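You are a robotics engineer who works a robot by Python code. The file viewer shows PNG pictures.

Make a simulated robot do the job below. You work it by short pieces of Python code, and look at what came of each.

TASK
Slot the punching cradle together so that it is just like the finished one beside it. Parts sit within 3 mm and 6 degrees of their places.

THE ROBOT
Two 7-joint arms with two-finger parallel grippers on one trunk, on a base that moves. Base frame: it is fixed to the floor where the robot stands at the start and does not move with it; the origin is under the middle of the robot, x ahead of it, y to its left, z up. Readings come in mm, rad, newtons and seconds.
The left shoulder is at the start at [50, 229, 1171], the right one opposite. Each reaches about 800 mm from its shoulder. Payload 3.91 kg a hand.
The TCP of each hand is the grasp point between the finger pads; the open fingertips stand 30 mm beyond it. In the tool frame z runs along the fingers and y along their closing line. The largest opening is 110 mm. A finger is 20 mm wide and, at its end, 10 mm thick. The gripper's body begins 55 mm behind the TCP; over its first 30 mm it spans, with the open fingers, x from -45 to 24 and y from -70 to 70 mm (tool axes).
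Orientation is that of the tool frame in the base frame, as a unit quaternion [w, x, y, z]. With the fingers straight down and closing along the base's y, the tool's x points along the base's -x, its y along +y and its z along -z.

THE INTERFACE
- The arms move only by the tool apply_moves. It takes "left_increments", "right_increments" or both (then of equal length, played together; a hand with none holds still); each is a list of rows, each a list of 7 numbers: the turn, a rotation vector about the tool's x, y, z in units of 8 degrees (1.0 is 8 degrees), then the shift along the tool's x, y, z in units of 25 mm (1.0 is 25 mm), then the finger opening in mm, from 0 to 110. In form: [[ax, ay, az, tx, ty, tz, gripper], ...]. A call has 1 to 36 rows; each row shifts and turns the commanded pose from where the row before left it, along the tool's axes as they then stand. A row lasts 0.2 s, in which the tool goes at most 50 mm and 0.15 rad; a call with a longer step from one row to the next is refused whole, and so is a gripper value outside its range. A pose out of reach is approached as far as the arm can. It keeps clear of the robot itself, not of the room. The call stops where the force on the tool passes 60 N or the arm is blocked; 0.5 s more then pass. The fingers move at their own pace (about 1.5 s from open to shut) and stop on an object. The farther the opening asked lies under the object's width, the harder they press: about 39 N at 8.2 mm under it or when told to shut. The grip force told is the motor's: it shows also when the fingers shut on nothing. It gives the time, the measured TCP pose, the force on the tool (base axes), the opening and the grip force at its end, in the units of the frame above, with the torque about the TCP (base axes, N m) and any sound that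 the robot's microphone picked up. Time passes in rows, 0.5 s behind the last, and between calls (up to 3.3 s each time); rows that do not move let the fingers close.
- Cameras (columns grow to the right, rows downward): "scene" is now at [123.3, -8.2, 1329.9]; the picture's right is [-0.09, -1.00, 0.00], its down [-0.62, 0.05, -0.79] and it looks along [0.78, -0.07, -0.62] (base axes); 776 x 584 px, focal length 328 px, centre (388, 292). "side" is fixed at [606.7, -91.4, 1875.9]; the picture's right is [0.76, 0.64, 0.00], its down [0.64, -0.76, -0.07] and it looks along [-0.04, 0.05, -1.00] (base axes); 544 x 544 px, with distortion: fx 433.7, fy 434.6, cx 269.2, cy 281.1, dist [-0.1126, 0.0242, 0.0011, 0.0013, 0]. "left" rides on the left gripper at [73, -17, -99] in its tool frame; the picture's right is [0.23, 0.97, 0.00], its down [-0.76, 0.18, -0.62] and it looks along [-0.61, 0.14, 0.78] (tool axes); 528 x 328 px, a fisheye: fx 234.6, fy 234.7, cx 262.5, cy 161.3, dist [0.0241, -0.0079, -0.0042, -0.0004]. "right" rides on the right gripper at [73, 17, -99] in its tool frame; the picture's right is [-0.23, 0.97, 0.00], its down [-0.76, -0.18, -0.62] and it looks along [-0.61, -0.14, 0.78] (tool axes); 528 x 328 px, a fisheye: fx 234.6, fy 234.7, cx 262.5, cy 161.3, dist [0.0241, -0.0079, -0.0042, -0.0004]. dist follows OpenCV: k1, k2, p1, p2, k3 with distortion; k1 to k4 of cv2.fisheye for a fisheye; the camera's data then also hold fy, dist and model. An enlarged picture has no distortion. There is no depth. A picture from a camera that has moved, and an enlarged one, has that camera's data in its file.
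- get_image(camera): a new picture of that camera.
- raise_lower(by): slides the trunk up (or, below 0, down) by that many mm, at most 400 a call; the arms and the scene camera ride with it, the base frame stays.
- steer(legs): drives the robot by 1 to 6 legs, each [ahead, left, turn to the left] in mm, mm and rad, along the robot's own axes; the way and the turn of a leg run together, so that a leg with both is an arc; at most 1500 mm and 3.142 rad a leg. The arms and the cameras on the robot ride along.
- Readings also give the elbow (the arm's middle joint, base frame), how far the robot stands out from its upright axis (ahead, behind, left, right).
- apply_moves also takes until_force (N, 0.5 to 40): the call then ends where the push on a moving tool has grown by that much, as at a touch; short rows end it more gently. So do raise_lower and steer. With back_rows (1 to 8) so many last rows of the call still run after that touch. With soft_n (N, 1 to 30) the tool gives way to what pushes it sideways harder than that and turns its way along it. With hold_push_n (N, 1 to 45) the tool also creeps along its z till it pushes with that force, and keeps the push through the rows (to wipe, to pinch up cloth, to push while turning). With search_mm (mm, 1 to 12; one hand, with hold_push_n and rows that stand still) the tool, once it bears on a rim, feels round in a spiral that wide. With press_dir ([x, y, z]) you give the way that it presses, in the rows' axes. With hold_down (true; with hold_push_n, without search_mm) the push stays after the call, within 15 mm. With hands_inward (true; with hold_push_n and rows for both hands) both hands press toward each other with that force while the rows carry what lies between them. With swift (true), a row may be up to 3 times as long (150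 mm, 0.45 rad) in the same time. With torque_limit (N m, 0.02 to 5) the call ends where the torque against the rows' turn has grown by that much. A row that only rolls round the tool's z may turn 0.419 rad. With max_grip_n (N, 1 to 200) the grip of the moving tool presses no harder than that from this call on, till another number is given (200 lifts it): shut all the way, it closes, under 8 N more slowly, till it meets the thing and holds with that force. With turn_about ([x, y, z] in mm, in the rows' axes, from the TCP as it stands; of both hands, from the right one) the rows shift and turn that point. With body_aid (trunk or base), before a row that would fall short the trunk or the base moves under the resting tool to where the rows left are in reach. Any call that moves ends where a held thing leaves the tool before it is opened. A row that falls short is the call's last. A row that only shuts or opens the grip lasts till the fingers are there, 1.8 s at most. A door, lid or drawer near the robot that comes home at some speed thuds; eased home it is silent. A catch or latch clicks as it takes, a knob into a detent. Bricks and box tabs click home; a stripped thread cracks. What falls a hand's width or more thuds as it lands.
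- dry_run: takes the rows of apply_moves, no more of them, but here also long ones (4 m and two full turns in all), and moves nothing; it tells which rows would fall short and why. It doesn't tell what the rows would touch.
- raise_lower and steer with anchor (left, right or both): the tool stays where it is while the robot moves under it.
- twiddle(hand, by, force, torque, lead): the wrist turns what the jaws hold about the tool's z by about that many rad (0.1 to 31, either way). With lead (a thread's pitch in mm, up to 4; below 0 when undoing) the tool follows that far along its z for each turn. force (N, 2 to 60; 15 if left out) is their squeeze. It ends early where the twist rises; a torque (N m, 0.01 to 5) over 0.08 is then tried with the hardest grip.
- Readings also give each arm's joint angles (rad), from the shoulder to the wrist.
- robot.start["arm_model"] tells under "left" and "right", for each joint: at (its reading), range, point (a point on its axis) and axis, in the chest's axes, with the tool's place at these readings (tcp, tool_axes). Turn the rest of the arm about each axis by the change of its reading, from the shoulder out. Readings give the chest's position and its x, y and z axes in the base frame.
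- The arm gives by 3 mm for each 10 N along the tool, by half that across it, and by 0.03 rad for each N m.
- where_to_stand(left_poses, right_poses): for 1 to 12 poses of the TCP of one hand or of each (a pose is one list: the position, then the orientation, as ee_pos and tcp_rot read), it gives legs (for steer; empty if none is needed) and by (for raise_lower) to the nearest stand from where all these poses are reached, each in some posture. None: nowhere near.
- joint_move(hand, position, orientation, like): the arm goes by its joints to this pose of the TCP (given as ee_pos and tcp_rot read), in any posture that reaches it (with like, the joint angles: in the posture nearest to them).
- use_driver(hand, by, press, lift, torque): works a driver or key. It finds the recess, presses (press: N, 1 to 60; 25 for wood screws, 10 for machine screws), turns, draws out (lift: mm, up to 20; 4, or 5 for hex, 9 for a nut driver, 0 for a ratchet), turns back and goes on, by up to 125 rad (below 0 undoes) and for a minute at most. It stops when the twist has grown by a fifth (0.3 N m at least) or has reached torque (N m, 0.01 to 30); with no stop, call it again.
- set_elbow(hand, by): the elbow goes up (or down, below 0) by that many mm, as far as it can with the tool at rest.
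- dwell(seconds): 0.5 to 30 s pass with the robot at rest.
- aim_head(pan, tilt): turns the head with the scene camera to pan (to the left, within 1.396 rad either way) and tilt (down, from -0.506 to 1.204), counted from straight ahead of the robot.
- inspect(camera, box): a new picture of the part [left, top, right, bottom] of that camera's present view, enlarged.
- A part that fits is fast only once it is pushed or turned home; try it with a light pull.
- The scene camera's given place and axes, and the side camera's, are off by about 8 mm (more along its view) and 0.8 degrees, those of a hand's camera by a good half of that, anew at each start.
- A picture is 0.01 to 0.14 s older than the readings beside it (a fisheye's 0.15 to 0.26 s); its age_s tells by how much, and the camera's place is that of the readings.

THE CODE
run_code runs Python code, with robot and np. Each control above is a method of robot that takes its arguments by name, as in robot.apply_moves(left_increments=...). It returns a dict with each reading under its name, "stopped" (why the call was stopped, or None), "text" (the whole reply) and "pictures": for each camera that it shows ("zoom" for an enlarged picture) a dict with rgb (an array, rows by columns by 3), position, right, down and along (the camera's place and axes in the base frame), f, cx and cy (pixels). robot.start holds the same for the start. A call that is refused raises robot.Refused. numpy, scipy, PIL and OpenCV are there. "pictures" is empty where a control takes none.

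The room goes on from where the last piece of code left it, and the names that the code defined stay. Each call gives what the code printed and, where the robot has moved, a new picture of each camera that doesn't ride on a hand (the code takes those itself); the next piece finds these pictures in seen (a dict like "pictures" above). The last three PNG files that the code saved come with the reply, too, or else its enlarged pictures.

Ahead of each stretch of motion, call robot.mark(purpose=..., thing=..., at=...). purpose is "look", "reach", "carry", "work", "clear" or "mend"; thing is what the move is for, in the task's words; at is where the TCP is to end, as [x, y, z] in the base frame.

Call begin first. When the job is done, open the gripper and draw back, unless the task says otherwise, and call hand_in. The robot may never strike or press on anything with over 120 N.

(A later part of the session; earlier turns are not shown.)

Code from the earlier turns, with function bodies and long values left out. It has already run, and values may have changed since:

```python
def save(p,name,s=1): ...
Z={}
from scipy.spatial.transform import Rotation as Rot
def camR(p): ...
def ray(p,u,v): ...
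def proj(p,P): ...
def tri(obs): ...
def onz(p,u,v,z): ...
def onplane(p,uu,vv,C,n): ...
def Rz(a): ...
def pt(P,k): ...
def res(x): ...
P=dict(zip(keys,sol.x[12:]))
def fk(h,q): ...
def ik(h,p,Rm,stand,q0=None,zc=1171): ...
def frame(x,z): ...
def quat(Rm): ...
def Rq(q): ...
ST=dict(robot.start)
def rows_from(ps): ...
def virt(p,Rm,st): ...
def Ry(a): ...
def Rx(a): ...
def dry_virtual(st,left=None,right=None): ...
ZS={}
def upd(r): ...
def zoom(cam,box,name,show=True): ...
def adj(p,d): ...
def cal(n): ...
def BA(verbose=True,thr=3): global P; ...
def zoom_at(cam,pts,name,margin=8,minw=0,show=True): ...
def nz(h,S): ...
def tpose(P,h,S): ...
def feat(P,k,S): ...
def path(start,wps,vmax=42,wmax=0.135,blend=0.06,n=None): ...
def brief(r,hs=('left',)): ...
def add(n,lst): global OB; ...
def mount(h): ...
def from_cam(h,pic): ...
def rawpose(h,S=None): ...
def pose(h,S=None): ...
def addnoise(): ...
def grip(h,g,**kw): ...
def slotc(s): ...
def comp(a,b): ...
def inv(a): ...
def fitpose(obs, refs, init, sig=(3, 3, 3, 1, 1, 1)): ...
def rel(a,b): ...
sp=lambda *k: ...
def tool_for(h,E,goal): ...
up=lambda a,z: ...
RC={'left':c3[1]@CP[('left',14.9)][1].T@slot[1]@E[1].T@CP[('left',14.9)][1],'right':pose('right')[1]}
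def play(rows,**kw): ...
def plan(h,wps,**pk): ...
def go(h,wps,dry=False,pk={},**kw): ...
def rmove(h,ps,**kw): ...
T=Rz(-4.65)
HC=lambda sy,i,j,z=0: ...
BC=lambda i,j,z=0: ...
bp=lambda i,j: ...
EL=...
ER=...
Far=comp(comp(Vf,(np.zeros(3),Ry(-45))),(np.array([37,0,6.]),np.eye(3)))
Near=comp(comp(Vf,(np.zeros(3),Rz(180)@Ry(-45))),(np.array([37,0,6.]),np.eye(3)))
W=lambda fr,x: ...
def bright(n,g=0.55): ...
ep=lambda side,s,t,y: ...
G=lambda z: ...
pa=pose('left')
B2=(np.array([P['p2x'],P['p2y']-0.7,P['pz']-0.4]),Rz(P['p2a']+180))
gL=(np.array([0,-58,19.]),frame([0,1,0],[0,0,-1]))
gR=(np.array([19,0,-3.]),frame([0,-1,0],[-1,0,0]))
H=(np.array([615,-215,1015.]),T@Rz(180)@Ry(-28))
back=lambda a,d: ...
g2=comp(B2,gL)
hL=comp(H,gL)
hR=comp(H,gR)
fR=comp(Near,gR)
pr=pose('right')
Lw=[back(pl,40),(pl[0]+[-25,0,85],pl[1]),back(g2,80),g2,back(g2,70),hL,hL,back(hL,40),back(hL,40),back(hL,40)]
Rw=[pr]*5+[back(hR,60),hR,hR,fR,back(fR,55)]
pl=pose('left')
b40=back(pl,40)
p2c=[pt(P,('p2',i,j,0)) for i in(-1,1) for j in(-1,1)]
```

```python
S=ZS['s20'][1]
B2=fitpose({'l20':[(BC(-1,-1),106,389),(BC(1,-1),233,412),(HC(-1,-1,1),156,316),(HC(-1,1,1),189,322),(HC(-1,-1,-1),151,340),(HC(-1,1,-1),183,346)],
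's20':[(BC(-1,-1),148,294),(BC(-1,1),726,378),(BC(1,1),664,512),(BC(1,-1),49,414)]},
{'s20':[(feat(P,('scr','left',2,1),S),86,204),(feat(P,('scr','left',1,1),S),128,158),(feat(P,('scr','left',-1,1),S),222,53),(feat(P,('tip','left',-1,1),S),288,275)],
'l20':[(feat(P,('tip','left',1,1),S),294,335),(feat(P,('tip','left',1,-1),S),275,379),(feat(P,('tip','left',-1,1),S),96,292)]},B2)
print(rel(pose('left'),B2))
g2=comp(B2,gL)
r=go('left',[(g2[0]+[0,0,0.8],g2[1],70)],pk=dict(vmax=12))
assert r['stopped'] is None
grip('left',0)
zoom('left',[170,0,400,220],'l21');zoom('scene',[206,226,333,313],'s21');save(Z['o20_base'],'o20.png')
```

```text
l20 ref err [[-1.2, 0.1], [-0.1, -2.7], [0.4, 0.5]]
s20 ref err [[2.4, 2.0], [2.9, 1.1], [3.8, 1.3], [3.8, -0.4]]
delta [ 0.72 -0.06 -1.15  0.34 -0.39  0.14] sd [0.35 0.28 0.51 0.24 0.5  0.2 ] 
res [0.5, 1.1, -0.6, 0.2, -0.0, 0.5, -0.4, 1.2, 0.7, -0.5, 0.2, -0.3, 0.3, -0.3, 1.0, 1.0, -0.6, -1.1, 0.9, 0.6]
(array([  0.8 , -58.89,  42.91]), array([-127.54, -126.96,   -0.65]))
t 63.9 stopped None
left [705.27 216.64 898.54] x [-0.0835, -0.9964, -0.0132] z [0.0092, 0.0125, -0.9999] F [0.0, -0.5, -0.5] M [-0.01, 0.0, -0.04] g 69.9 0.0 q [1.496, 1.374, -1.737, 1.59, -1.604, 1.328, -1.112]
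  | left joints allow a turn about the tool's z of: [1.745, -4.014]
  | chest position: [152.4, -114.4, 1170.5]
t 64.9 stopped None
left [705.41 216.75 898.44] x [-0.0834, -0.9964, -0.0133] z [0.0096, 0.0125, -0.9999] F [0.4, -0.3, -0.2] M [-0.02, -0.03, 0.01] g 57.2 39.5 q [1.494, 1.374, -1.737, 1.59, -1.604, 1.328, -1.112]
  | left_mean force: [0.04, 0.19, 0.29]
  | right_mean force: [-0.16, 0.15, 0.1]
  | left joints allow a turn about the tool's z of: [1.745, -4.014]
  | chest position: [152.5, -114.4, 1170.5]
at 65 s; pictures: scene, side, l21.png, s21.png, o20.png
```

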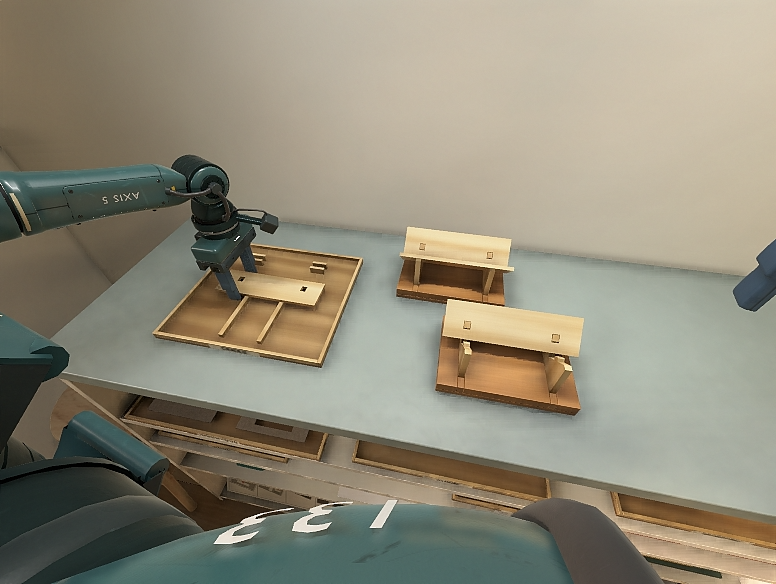

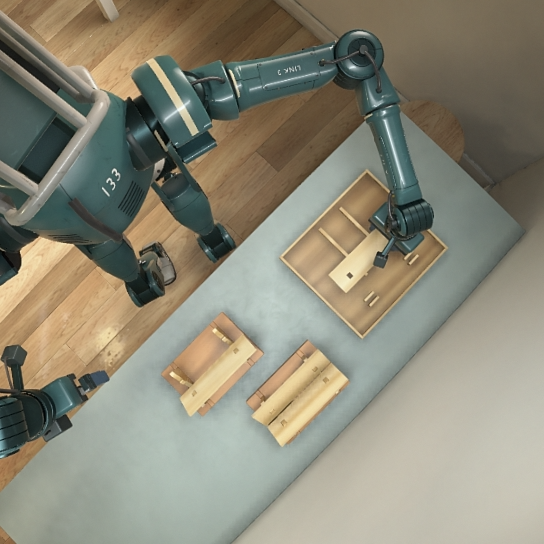

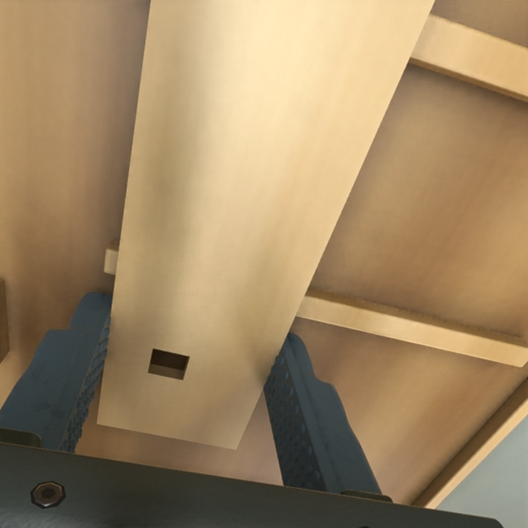

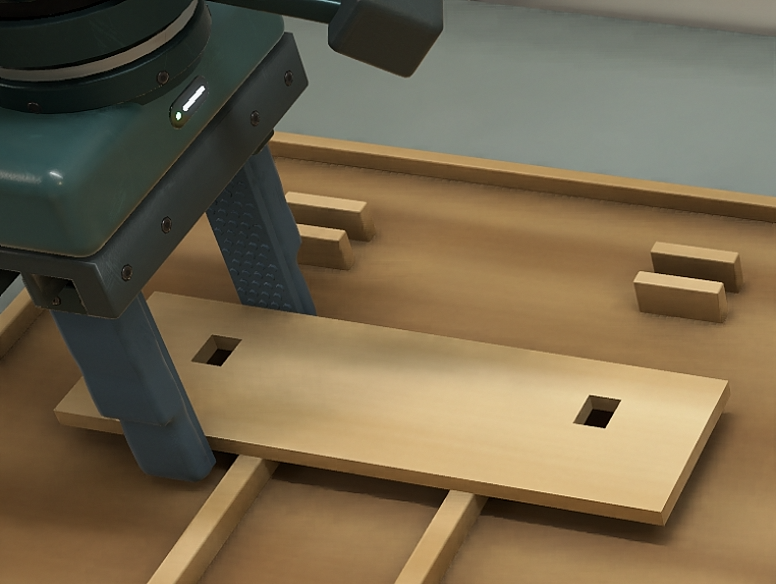

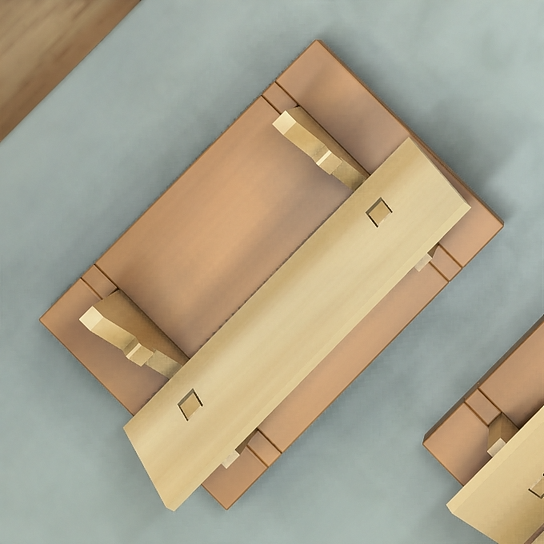

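```python
B2l=(B2[0]+[0.7,0,0.3],Rz(P['p2a']+180-0.1))
inhand=comp(inv(pose('left')),B2l);print(rel(pose('left'),B2l))
hL=comp(H,inv(inhand));p0=pose('left')[0]
Lw=[(p0+[0,0,70],RC['left'],0),([670,70,1030],T@Ry(12)@frame([0,-1,0],[0,0,-1]),0),(hL[0],hL[1],0)]
pre=back(hR,48)
Rw=[(back(hR,62)[0]+[0,-25,10],hR[1],34),(pre[0],pre[1],34)]
n=max(len(plan('left',Lw,vmax=30)),len(plan('right',Rw,vmax=30,wmax=0.11)))
rows={'left':plan('left',Lw,vmax=30,n=n,blend=0.05),'right':plan('right',Rw,vmax=30,wmax=0.11,n=n)}
d=robot.dry_run(left_increments=rows['left'],right_increments=rows['right'])['text'];print(n,d)
if d.startswith('every'):
    robot.mark(purpose='carry',thing='second board',at=hL[0].tolist())
    r=play(rows)
    hc=[W(H,BC(i,j)) for i in(-1,1) for j in(-1,1)]
    zoom('right',[130,0,400,230],'r22');zoom_at('scene',hc,'s22');zoom_at('side',hc,'o22');
```

```text
(array([ -0.91, -58.24,  19.69]), array([127.1 , 127.18,  -1.39]))
19 every row is in reach
t 69.2 stopped None
left [ 628.19 -157.29 1032.02] x [-0.0849, -0.9963, -0.0113] z [-0.456, 0.0489, -0.8886] F [0.7, 0.1, 0.2] M [-0.01, -0.01, 0.0] g 57.2 39.1 q [1.649, 0.431, -1.593, 1.29, -1.077, 1.819, -0.415]
right [ 552.73 -207.95 1043.25] x [0.0801, 0.9968, -0.0047] z [0.88, -0.0729, -0.4694] F [-0.8, -0.2, 0.2] M [-0.01, -0.01, 0.02] g 34.1 0.1 q [1.627, 0.223, -1.754, 2.243, -2.688, 1.674, 0.244]
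  | left joints allow a turn about the tool's z of: [2.618, -3.84]
  | right joints allow a turn about the tool's z of: [2.967, -3.491]
  | chest position: [152.5, -114.4, 1170.0]
s22 [406. 257. 583. 304.] 4.38 times;
o22 [176. 309. 283. 414.] 5.01 times;
at 69 s; pictures: scene, side, r22.png, s22.png, o22.png
```

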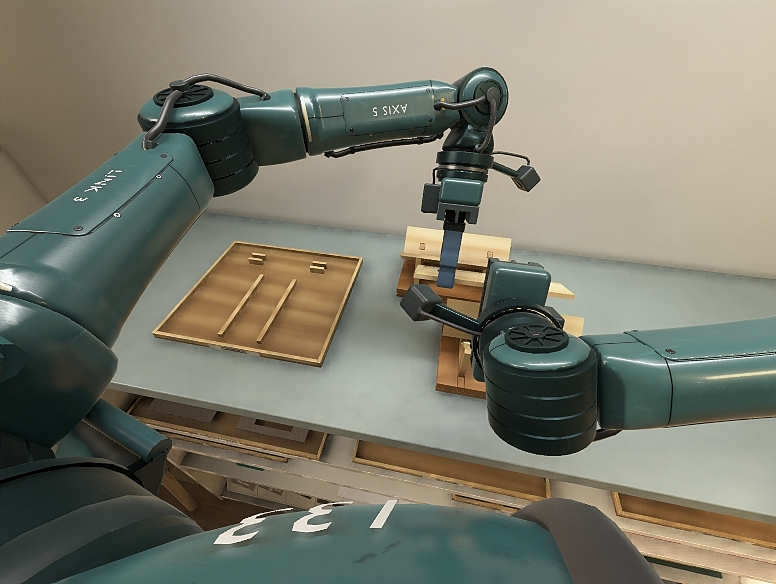

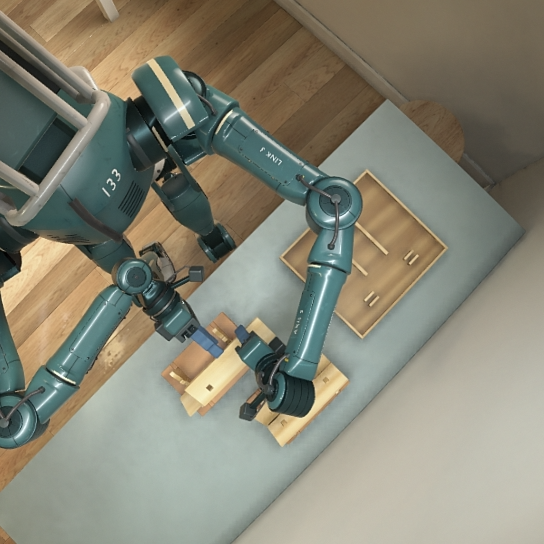

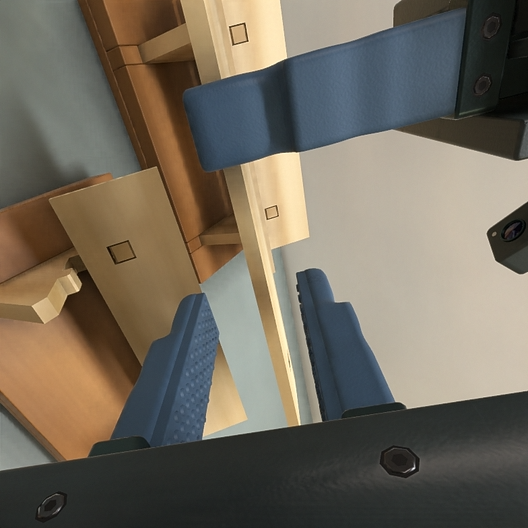

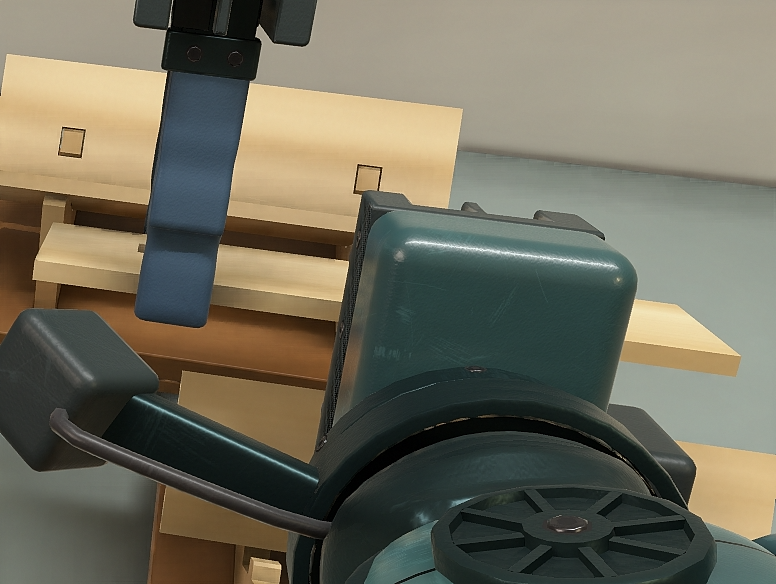

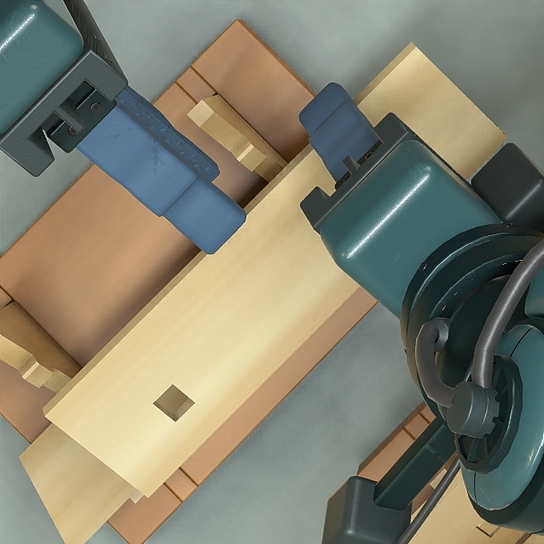

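```python
init=comp(pose('left'),inhand)
Bh=fitpose({'s22':[(BC(1,-1),34,260),(BC(1,-1,-6),32,279),(BC(-1,-1),53,223),(BC(1,1),741,356),(BC(1,1,-6),736,376),(BC(-1,1),678,305)],
'o22':[(BC(1,-1),416,45),(BC(1,1),46,416),(BC(-1,1),147,498),(BC(-1,-1),507,138),(HC(1,1,-1),173,384),(HC(1,1,1),152,403),(HC(1,-1,-1),196,403),(HC(1,-1,1),175,423)]},{},init)
S=ZS['r22'][1]
for k,u,v in[(('tip','right',-1,1),205,293),(('tip','right',-1,-1),219,331),(('tip','right',1,1),296,272),(('scr','right',1,1),400,461),(('scr','right',-2,1),51,507)]: print(k,proj(cal('r22'),feat(P,k,S))[0]-[u,v])
Cn=W(Bh,[29,0,0]);nn=Bh[1][:,0]
for uv in[(203,0),(241,168),(299,424),(181,0),(224,171),(289,426)]: print(uv,W(inv(Bh),onplane(cal('r22'),*uv,Cn,nn)))
print(rel(comp(Bh,gR),pose('right')))
```

```text
s22 ref err []
o22 ref err []
delta [ 2.95 -0.08 -0.21 -0.32  0.32 -0.7 ] sd [0.21 0.14 0.29 0.15 0.31 0.12] 
res [0.1, 0.1, -0.2, 0.3, -0.5, -0.2, -0.8, -0.3, -1.3, -0.1, -2.7, -0.4, -0.6, 2.0, -2.7, 0.5, 0.0, 0.1, 0.3, 0.0, -1.8, 0.5, -0.1, 0.8, -2.2, 0.1, -0.5, -0.8]
('tip', 'right', -1, 1) [-0.34 -1.14]
('tip', 'right', -1, -1) [0.01 1.16]
('tip', 'right', 1, 1) [-0.76  0.53]
('scr', 'right', 1, 1) [-0.76  0.32]
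('scr', 'right', -2, 1) [-119.51   13.81]
(203, 0) [ 29.   -86.77   0.28]
(241, 168) [ 29.   -46.52   0.47]
(299, 424) [29.   84.8   1.12]
(181, 0) [ 29.   -88.08  -5.49]
(224, 171) [ 29.   -46.93  -5.43]
(289, 426) [29.   85.25 -4.77]
(array([-1.21,  2.07, 50.98]), array([ 0.08, -0.64,  0.2 ]))
at 69 s; pictures: none, as the robot has not moved
```

```python
tR=comp(up(Bh,0.6),gR)
robot.mark(purpose='reach',thing='second board',at=tR[0].tolist())
r=rmove('right',[(*back(tR,d),22) for d in(46,36,24,12,4,0)])
zoom('right',[190,60,340,200],'r23');zoom('left',[170,0,400,220],'l23');
```

```text
t 70.8 stopped None
right [ 599.96 -213.65 1021.42] x [0.0893, 0.996, -0.0036] z [0.879, -0.0805, -0.47] F [-0.3, 0.0, -0.3] M [0.02, 0.03, 0.01] g 22.3 0.0 q [1.644, 0.213, -1.84, 2.08, -2.714, 1.508, 0.255]
  | right joints allow a turn about the tool's z of: [2.967, -2.793]
  | chest position: [152.5, -114.4, 1170.0]
at 71 s; pictures: scene, side, r23.png, l23.png
```

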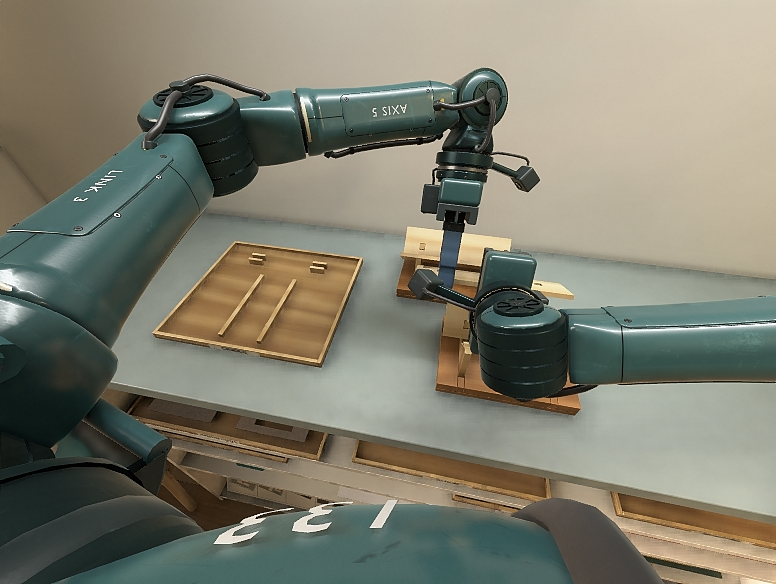

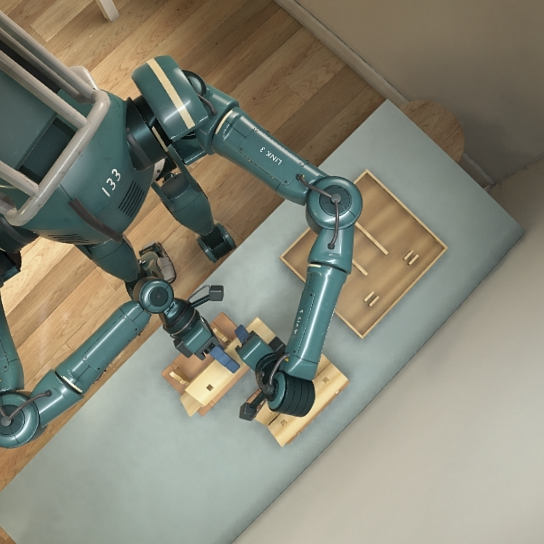

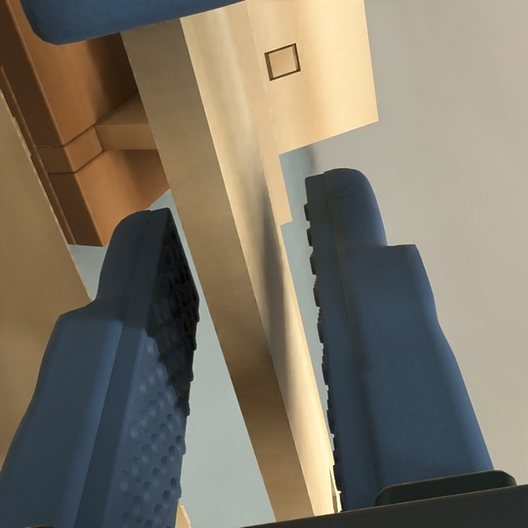

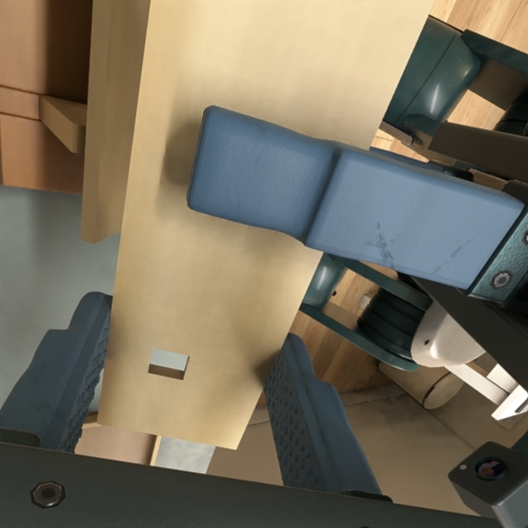

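```python
pr=pose('right');ys=[]
for uv in[(181,20),(314,516),(121,33),(274,523)]:
    x=W(inv(pr),onplane(cal('r23'),*uv,W(pr,[0,0,-10.5]),pr[1][:,2]));print(uv,x);ys.append(x[1])
print(np.mean(ys))
if abs(np.mean(ys))<1.2:
    r=grip('right',0);print(ST['left_ft_force'],ST['left_moment'])
    zoom('right',[190,60,340,200],'r24');zoom('left',[170,0,400,220],'l24');
```

```text
(181, 20) [ 46.1   4.4 -10.5]
(314, 516) [-28.68   4.35 -10.5 ]
(121, 33) [ 46.27  -1.72 -10.5 ]
(274, 523) [-28.93  -2.18 -10.5 ]
1.2112382238708506
at 71 s; pictures: none, as the robot has not moved
```

```python
r=play({'right':[[0,0,0,0,1.2/25,0,14],[0,0,0,0,0,0,0]]});print(ST['left_ft_force'],ST['left_moment'])
zoom('right',[190,60,340,200],'r24');zoom('left',[170,0,400,220],'l24');
```

```text
t 71.4 stopped None
right [ 599.86 -214.65 1021.89] x [0.0877, 0.9961, -0.0021] z [0.8797, -0.0784, -0.4691] F [-0.6, -0.6, -0.3] M [-0.02, -0.01, 0.02] g 5.1 39.2 q [1.646, 0.216, -1.838, 2.084, -2.712, 1.506, 0.251]
  | right joints allow a turn about the tool's z of: [2.967, -2.967]
  | chest position: [152.5, -114.4, 1170.0]
[-0.2, 0.9, -0.3] [0.01, 0.06, -0.02]
at 71 s; pictures: scene, side, r24.png, l24.png
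```

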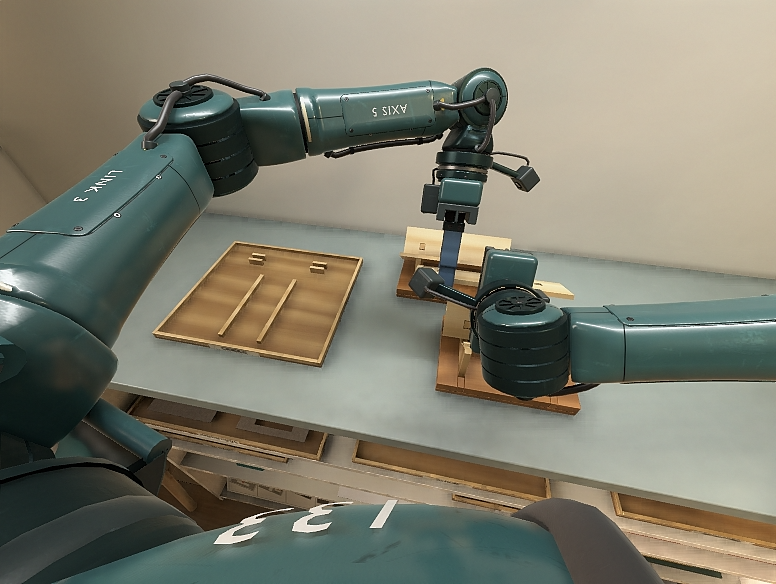

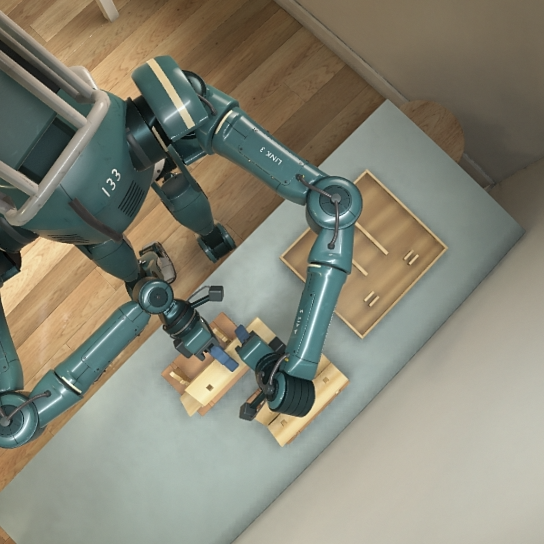

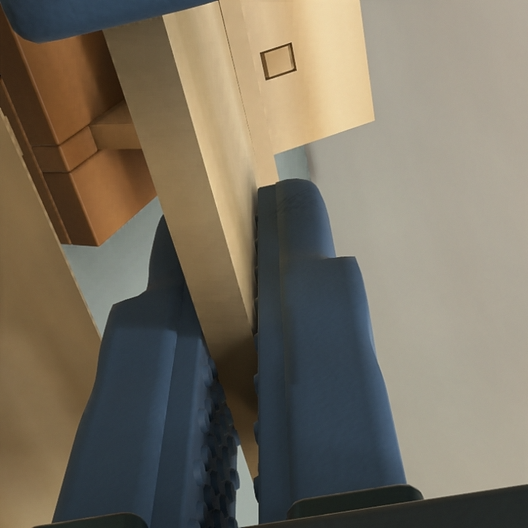

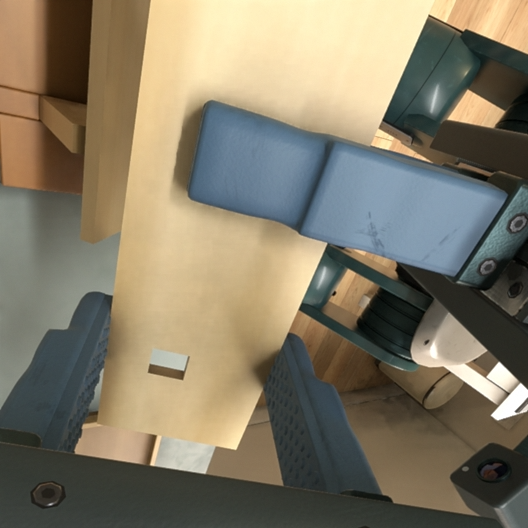

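```python
ih=comp(inv(pose('right')),up(Bh,0.6));print(rel(ih,inv(gR)))
inhandR=comp(inv(gR),(np.array([rel(ih,inv(gR))[0][0],rel(ih,inv(gR))[0][1],0]),Rz(rel(ih,inv(gR))[1][2])))
bl=back(pose('left'),40)
robot.mark(purpose='clear',thing='second board',at=bl[0].tolist())
grip('left',78)
r=play({'left':[[0,0,0,0,0,-d/25,78] for d in(7,13,13,7)]})
assert r['stopped'] is None
hv=comp(comp(Near,(np.array([3,0,11.]),np.eye(3))),inv(inhandR));tN=comp(Near,inv(inhandR))
robot.mark(purpose='carry',thing='second board',at=tN[0].tolist())
print(np.degrees(Rot.from_matrix(pose('right')[1]@RC['right'].T).as_rotvec()))
r=go('right',[(hv[0]+[0,0,38],hv[1],0),(hv[0],hv[1],0)],pk=dict(vmax=16,wmax=0.07,blend=0.08))
nc=[W(up(Near,8),BC(i,j)) for i in(-1,1) for j in(-1,1)]
zoom_at('left',[W(up(Near,8),[-7,-65,0])],'l25',minw=90);
zoom_at('scene',nc,'s25');zoom_at('side',nc,'o25',margin=3);zoom('right',[130,0,400,230],'r25',show=False);
```

```text
(array([ 1.01, -1.48, -0.81]), array([ 0.14, -0.1 , -0.32]))
t 72.2 stopped None
left [ 629.94 -157.94 1032.3 ] x [-0.084, -0.9964, -0.01] z [-0.4558, 0.0473, -0.8888] F [0.4, 0.3, -0.7] M [0.02, -0.01, 0.0] g 78.0 0.1 q [1.648, 0.433, -1.593, 1.288, -1.077, 1.819, -0.417]
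  | left_mean force: [-0.04, -0.12, 0.3]
  | right_mean force: [-0.07, 0.1, 0.11]
  | left joints allow a turn about the tool's z of: [2.618, -3.84]
  | chest position: [152.5, -114.4, 1170.0]
t 73.3 stopped None
left [ 649.62 -160.56 1068.54] x [-0.0834, -0.9965, -0.01] z [-0.4578, 0.0472, -0.8878] F [0.7, 0.2, 0.7] M [0.0, 0.04, -0.02] g 78.0 0.0 q [1.747, 0.38, -1.653, 1.152, -1.002, 1.874, -0.489]
  | left joints allow a turn about the tool's z of: [2.443, -3.84]
  | chest position: [152.6, -113.7, 1169.6]
[ 0.02 -0.06  0.28]
t 75.5 stopped None
right [ 558.34 -262.81  951.45] x [0.0792, 0.9969, 0.001] z [0.7038, -0.0553, -0.7083] F [0.6, -0.9, -0.7] M [0.01, 0.01, 0.0] g 5.0 39.3 q [1.58, 0.405, -1.883, 2.169, -2.546, 1.368, 0.166]
  | right joints allow a turn about the tool's z of: [3.316, -4.014]
  | chest position: [152.6, -113.7, 1170.0]
l25 [218.   0. 308.  77.] 4.90 times;
s25 [435. 323. 608. 368.] 4.49 times;
o25 [159. 319. 246. 403.] 6.13 times;
at 75 s; pictures: scene, side, l25.png, s25.png, o25.png
```

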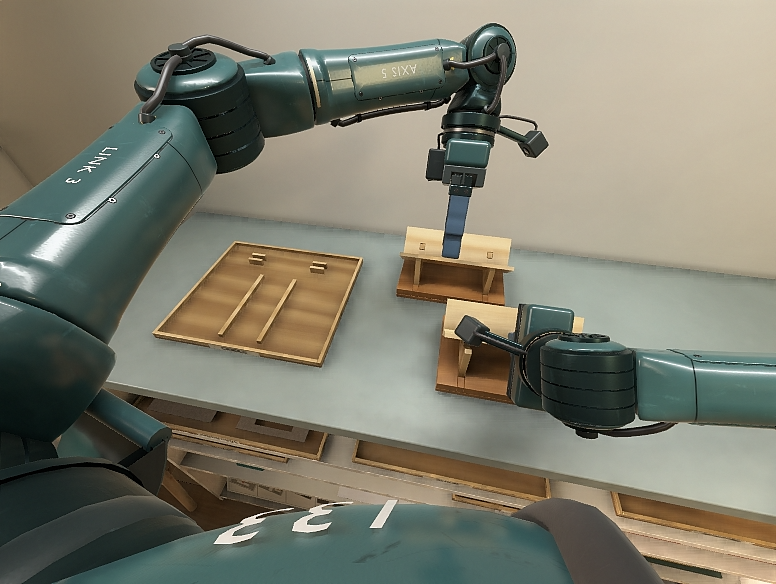

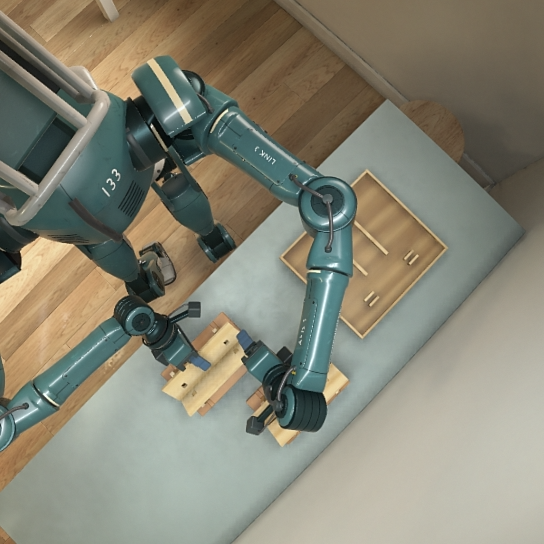

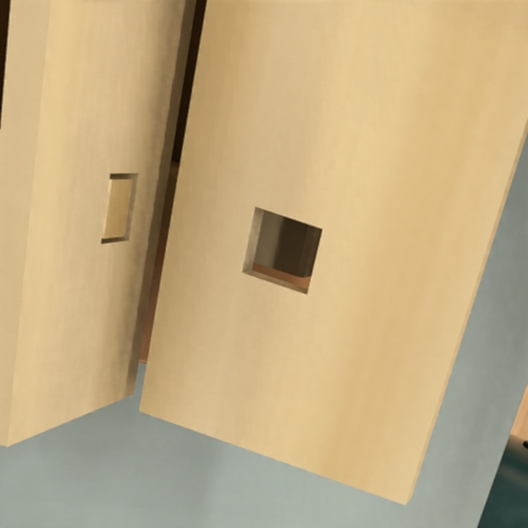

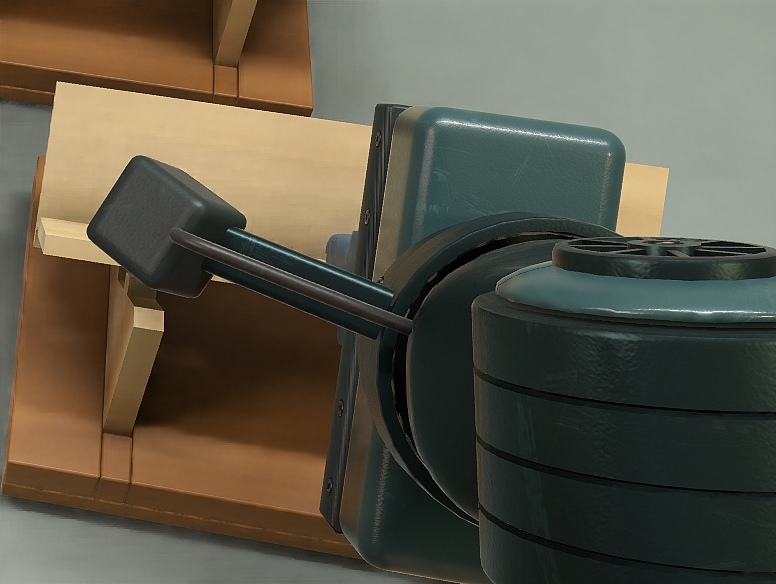

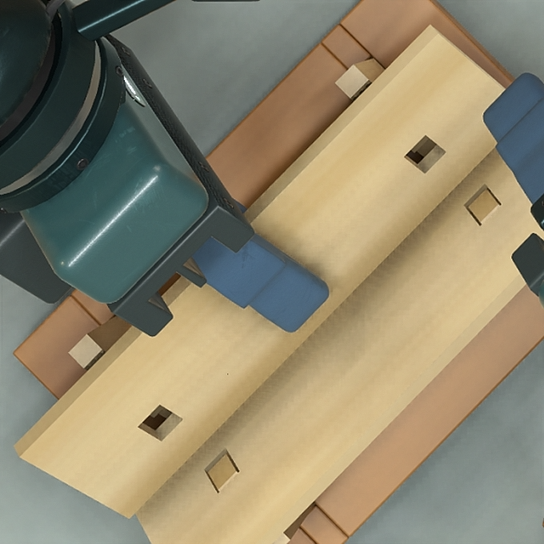

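```python
save(Z['r25'],'r25.png')
zoom_at('right',[W(up(Near,0),[0,-75,0])],'r26',minw=120);zoom_at('left',[W(up(Near,8),[-7,-65,0])],'l26',minw=40);bright('l26')
```

```text
r26 [138.   0. 258.  50.] 3.28 times;
l26 [243.  12. 283.  52.] 8.40 times;
at 75 s; pictures: r25.png, r26.png, l26.png
```

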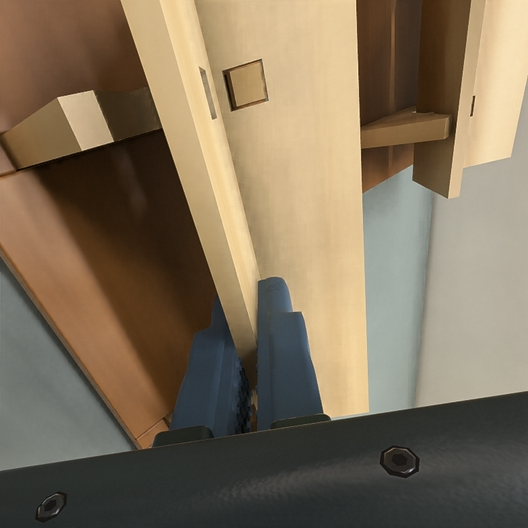

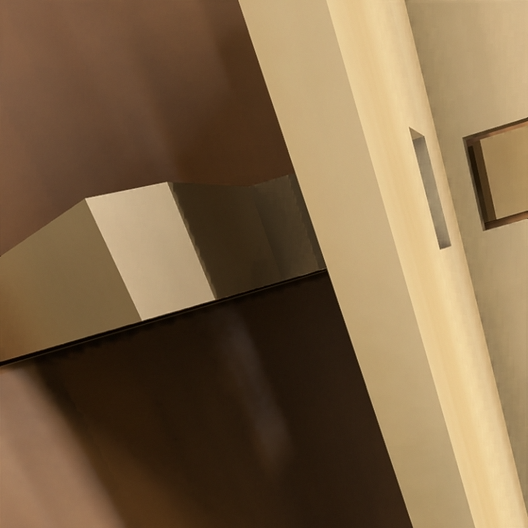

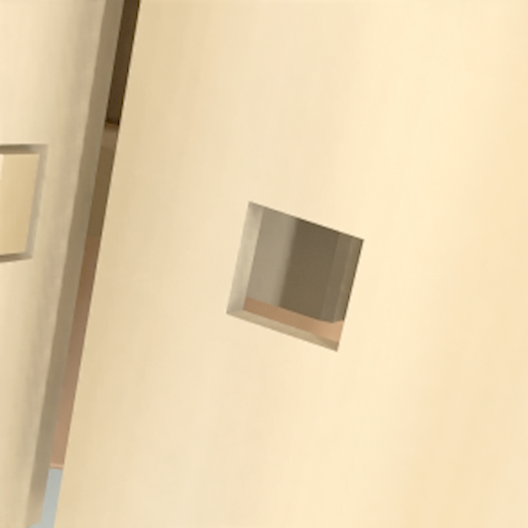

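```python
refs={'s20_base':[(bp(1,1),99,128),(bp(-1,1),69,414),(bp(-1,-1),676,520)],'o20_base':[(bp(1,1),504,224),(bp(1,-1),226,509),(bp(-1,-1),39,320),(bp(-1,1),317,39)]}
FB=fitpose({'s20_base':[(BC(1,1),116,57),(BC(1,-1),689,139),(BC(-1,-1),666,303),(BC(-1,1),93,211),(HC(1,1,1),186,149),(HC(1,1,-1),215,153),(HC(1,-1,1),181,183),(HC(1,-1,-1),211,188),(HC(-1,1,1),555,204),(HC(-1,1,-1),589,209),(HC(-1,-1,1),552,240),(HC(-1,-1,-1),585,246)],
'o20_base':[(BC(-1,1),409,136),(BC(1,1,-6),471,207),(BC(-1,-1),122,428),(BC(1,-1,-6),173,512),(HC(1,-1,1),380,197),(HC(1,-1,-1),365,212),(HC(1,1,1),392,212),(HC(1,1,-1),377,228),(HC(-1,-1,1),192,388),(HC(-1,-1,-1),178,404),(HC(-1,1,1),203,405),(HC(-1,1,-1),188,421)]},refs,Far)
print('far',rel(FB,Far))
EL=(EL[0]+[0.2,0.3,0],EL[1]);ER=(ER[0]+[0.2,0,0],ER[1])
Near=(Near[0]+[0.2,0.15,0],Near[1])
init=comp(pose('right'),inhandR);print('pred',rel(init,Near))
REF={'l25':[(W(FB,HC(1,1,-1)),111,173),(W(FB,HC(1,-1,-1)),139,173),(W(FB,HC(1,1,1)),101,244),(W(FB,HC(1,-1,1)),129,241),(W(FB,BC(1,1)),7,447),(W(FB,BC(-1,1)),134,394)],
'l26':[(W(EL,ep(-1,34.9,5.7,4.5)),322,320),(W(EL,ep(-1,36,4.6,4.5)),331,322)],
'o25':[(W(EL,[-50,4.5,72]),353,65),(W(EL,[-50,-4.5,72]),335,83),(W(ER,[-50,4.5,72]),86,333),(W(ER,[-50,-4.5,72]),68,352),(W(FB,HC(1,-1,1)),485,184),(W(FB,HC(1,1,-1)),481,226),(W(FB,HC(-1,-1,1)),225,449),(W(FB,HC(-1,1,-1)),219,493)],
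'r26':[(W(EL,[-50,4.5,72]),84,198),(W(EL,[-50,-4.5,72]),141,321),(W(EL,[-42,4.5,72]),167,182),(W(EL,[-42,-4.5,72]),216,300),(W(FB,HC(1,-1,1)),462,137),(W(FB,HC(1,-1,-1)),483,231)],
's25':[(W(EL,[-50,4.5,72]),133,327),(W(EL,[-50,-4.5,72]),164,331),(W(FB,BC(1,1)),57,81)]}
Bn=fitpose({'l25':[(BC(-1,-1),138,410),(BC(1,-1),406,506),(HC(-1,-1,1),256,207),(HC(-1,1,1),323,228),(HC(-1,-1,-1),242,272),(HC(-1,1,-1),308,295)],
'l26':[(HC(-1,-1,1),249,201),(HC(-1,1,1),364,239),(HC(-1,-1,-1),226,313),(HC(-1,1,-1),338,352)],
'o25':[(BC(1,-1,-6),430,24),(BC(1,1,-6),13,447),(BC(1,1),20,456),(BC(-1,1),130,519),(HC(-1,1,-1),425,135),(HC(-1,1,1),404,155),(HC(-1,-1,-1),446,153),(HC(-1,-1,1),425,174),(HC(1,1,-1),160,405),(HC(1,1,1),138,427),(HC(1,-1,-1),182,420),(HC(1,-1,1),161,442)],
'r26':[(HC(-1,1,-1),410,127),(HC(-1,1,1),441,250),(HC(-1,-1,-1),424,136),(HC(-1,-1,1),451,246)],
's25':[(BC(1,-1),46,233),(BC(1,-1,-6),44,253),(BC(-1,-1),42,216)]},REF,init)
print('meas',rel(Bn,Near))
for Ee in(EL,ER): print('peg in board frame',W(inv(Bn),W(Ee,ep(-1,30,5.7,0))),'in seat frame',W(inv(Near),W(Ee,ep(-1,30,5.7,0))))
```

```text
s20_base ref err [[-0.8, -1.5], [0.3, -0.4], [-0.1, 0.4]]
o20_base ref err [[-0.5, 1.6], [0.2, 1.0], [-0.7, -0.7], [-1.5, -0.2]]
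delta [-0.03  0.12 -0.76  0.15  0.25  0.26] sd [0.18 0.14 0.28 0.19 0.62 0.12] 
res [0.4, 0.2, 0.4, 0.0, -0.1, -0.4, 1.2, 1.3, 0.4, -0.7, 0.4, -0.3, 0.4, 0.4, -0.6, -0.2, 2.3, 0.1, -0.6, -0.2, 0.1, 0.4, -1.8, -0.8, -0.3, 0.4, 0.1, 0.4, 0.8, -0.8, 0.7, -0.7, 0.4, -0.3, 0.3, 0.1, 0.4, -0.3, 0.1, -0.8, 0.6, 0.1, -0.7, -0.4, -0.4, 0.1, -0.8, -0.1]
far (array([-0.57,  0.11, -0.51]), array([0.27, 0.26, 0.1 ]))
pred (array([ 2.52, -0.57, 13.64]), array([ 0.16, -0.09, -0.08]))
l25 ref err [[-3.7, 6.7], [-3.1, 6.0], [-2.7, 4.3], [-2.5, 3.3], [-2.8, 3.9], [-2.2, 3.8]]
l26 ref err [[-3.6, 12.0], [-1.2, 12.2]]
o25 ref err [[-1.0, -1.6], [-1.3, -1.2], [-0.5, -0.0], [-1.1, -0.3], [-1.7, -0.2], [-2.2, -0.1], [-0.9, -1.2], [-2.3, 0.1]]
r26 ref err [[-0.8, 6.3], [-0.0, 6.0], [3.3, 3.9], [2.8, 4.1], [4.9, 3.8], [4.1, 2.2]]
s25 ref err [[-0.0, -0.5], [-1.0, 0.4], [0.7, -0.7]]
delta [-1.15 -0.86  1.81 -0.14 -0.19  0.26] sd [0.1  0.05 0.26 0.22 0.42 0.08] 
res [2.5, 1.3, 0.0, -1.5, 0.3, 2.1, -0.3, 3.1, 1.3, 1.2, -0.3, -0.1, -0.5, 0.7, -1.8, 0.3, 0.2, -1.6, -1.6, -3.5, -1.0, -0.1, -1.0, -0.3, -2.3, 1.8, -1.4, 1.2, -0.6, 0.1, -1.0, 1.8, -0.5, -0.9, -0.6, -0.4, -1.6, 0.6, -1.2, 0.7, 0.2, 0.2, -0.2, 0.1, -1.4, 1.1, -1.3, -0.4, 0.5, -0.2, 0.3, -2.0, 0.7, -2.0, 0.0, -2.4, -1.5, -3.1]
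meas (array([ 4.57,  0.38, 14.16]), array([0.43, 0.11, 0.01]))
peg in board frame [-11.26 -65.71 -14.  ] in seat frame [ -6.71 -65.23  -0.31]
peg in board frame [-11.81  64.82 -14.95] in seat frame [-7.28 65.31 -0.27]
at 75 s; pictures: none, as the robot has not moved
```

```python
inhandR=comp(inv(pose('right')),Bn)
GN=lambda s,z:(*tool_for('right',Bn,comp(Near,(np.array([s,0,z]),np.eye(3)))),0)
r=rmove('right',[GN(2.8,12),GN(1,9),GN(0.1,7.2)])
print('pred',rel(comp(pose('right'),inhandR),Near))
zoom('left',[243,12,283,52],'l27');bright('l27',.7);zoom('side',[159,319,246,403],'o27');zoom('right',[138,0,258,50],'r27');
```

```text
t 76.3 stopped None
right [ 554.57 -262.94  942.54] x [0.0876, 0.9961, 0.0081] z [0.7014, -0.0559, -0.7106] F [0.2, -0.3, 0.0] M [0.02, 0.0, 0.02] g 5.0 39.1 q [1.559, 0.401, -1.894, 2.166, -2.571, 1.372, 0.187]
  | right joints allow a turn about the tool's z of: [3.316, -4.014]
  | chest position: [152.4, -113.6, 1170.0]
pred (array([0.91, 0.87, 5.15]), array([-0.2 , -0.08, -0.04]))
at 76 s; pictures: scene, side, l27.png, o27.png, r27.png
```

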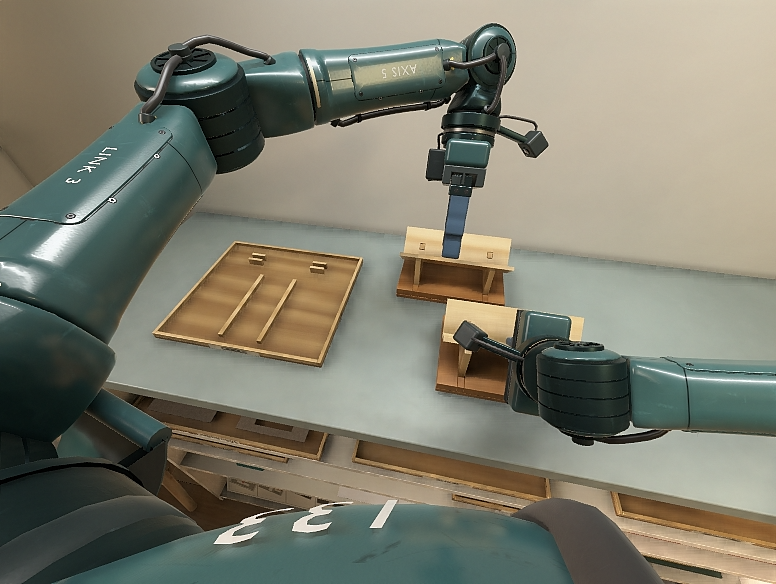

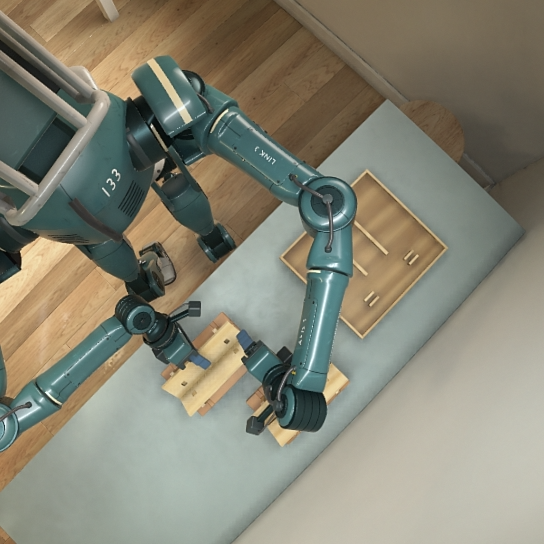

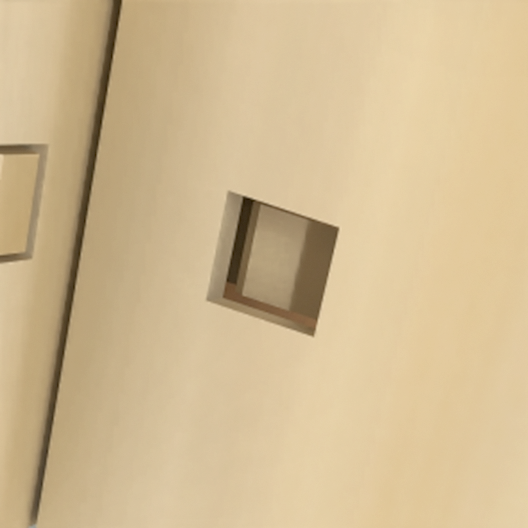

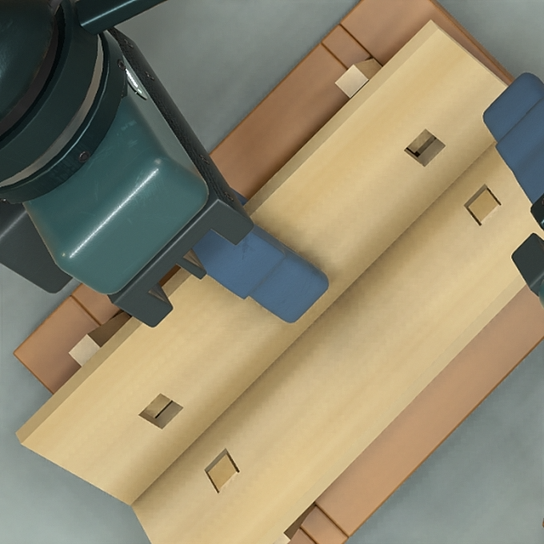

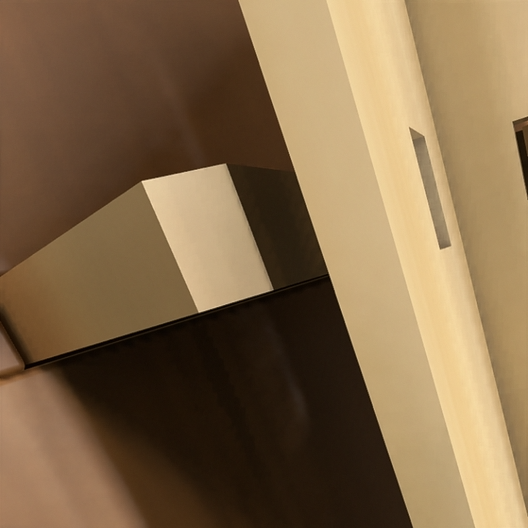

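```python
pa=pose('right');dn=pa[1].T@(-Near[1][:,2]);print(dn)
r=play({'right':[[0,0,0,*(dn*d/25),0] for d in(1.5,1.5,1.5,1,1,.9,.9,.9,.9)]},until_force=3)
print(rel(pose('right'),pa))
zoom('left',[243,12,283,52],'l28');zoom('side',[159,319,246,403],'o28');zoom('right',[138,0,258,50],'r28');
```

```text
[-0.01 -1.    0.  ]
t 78.1 stopped stopped in row 6 (right hand): the force on the tool changed by as much as was asked; the commanded pose now lies on the row's line, as far along as the tool got
right [ 551.19 -262.74  940.02] x [0.0846, 0.9964, 0.0042] z [0.7049, -0.0569, -0.707] F [-0.8, 0.3, 0.5] M [-0.02, 0.03, 0.03] g 5.0 39.2 q [1.55, 0.401, -1.902, 2.18, -2.592, 1.382, 0.195]
  | right joints allow a turn about the tool's z of: [3.316, -4.014]
  | chest position: [152.4, -113.7, 1169.9]
  | stopped in row 6 (right hand): the force on the tool changed by as much as was asked; the commanded pose now lies on the row's line, as far along as the tool got
(array([-0.12, -4.17, -0.58]), array([-0.29, -0.03, -0.28]))
at 78 s; pictures: scene, side, l28.png, o28.png, r28.png
```

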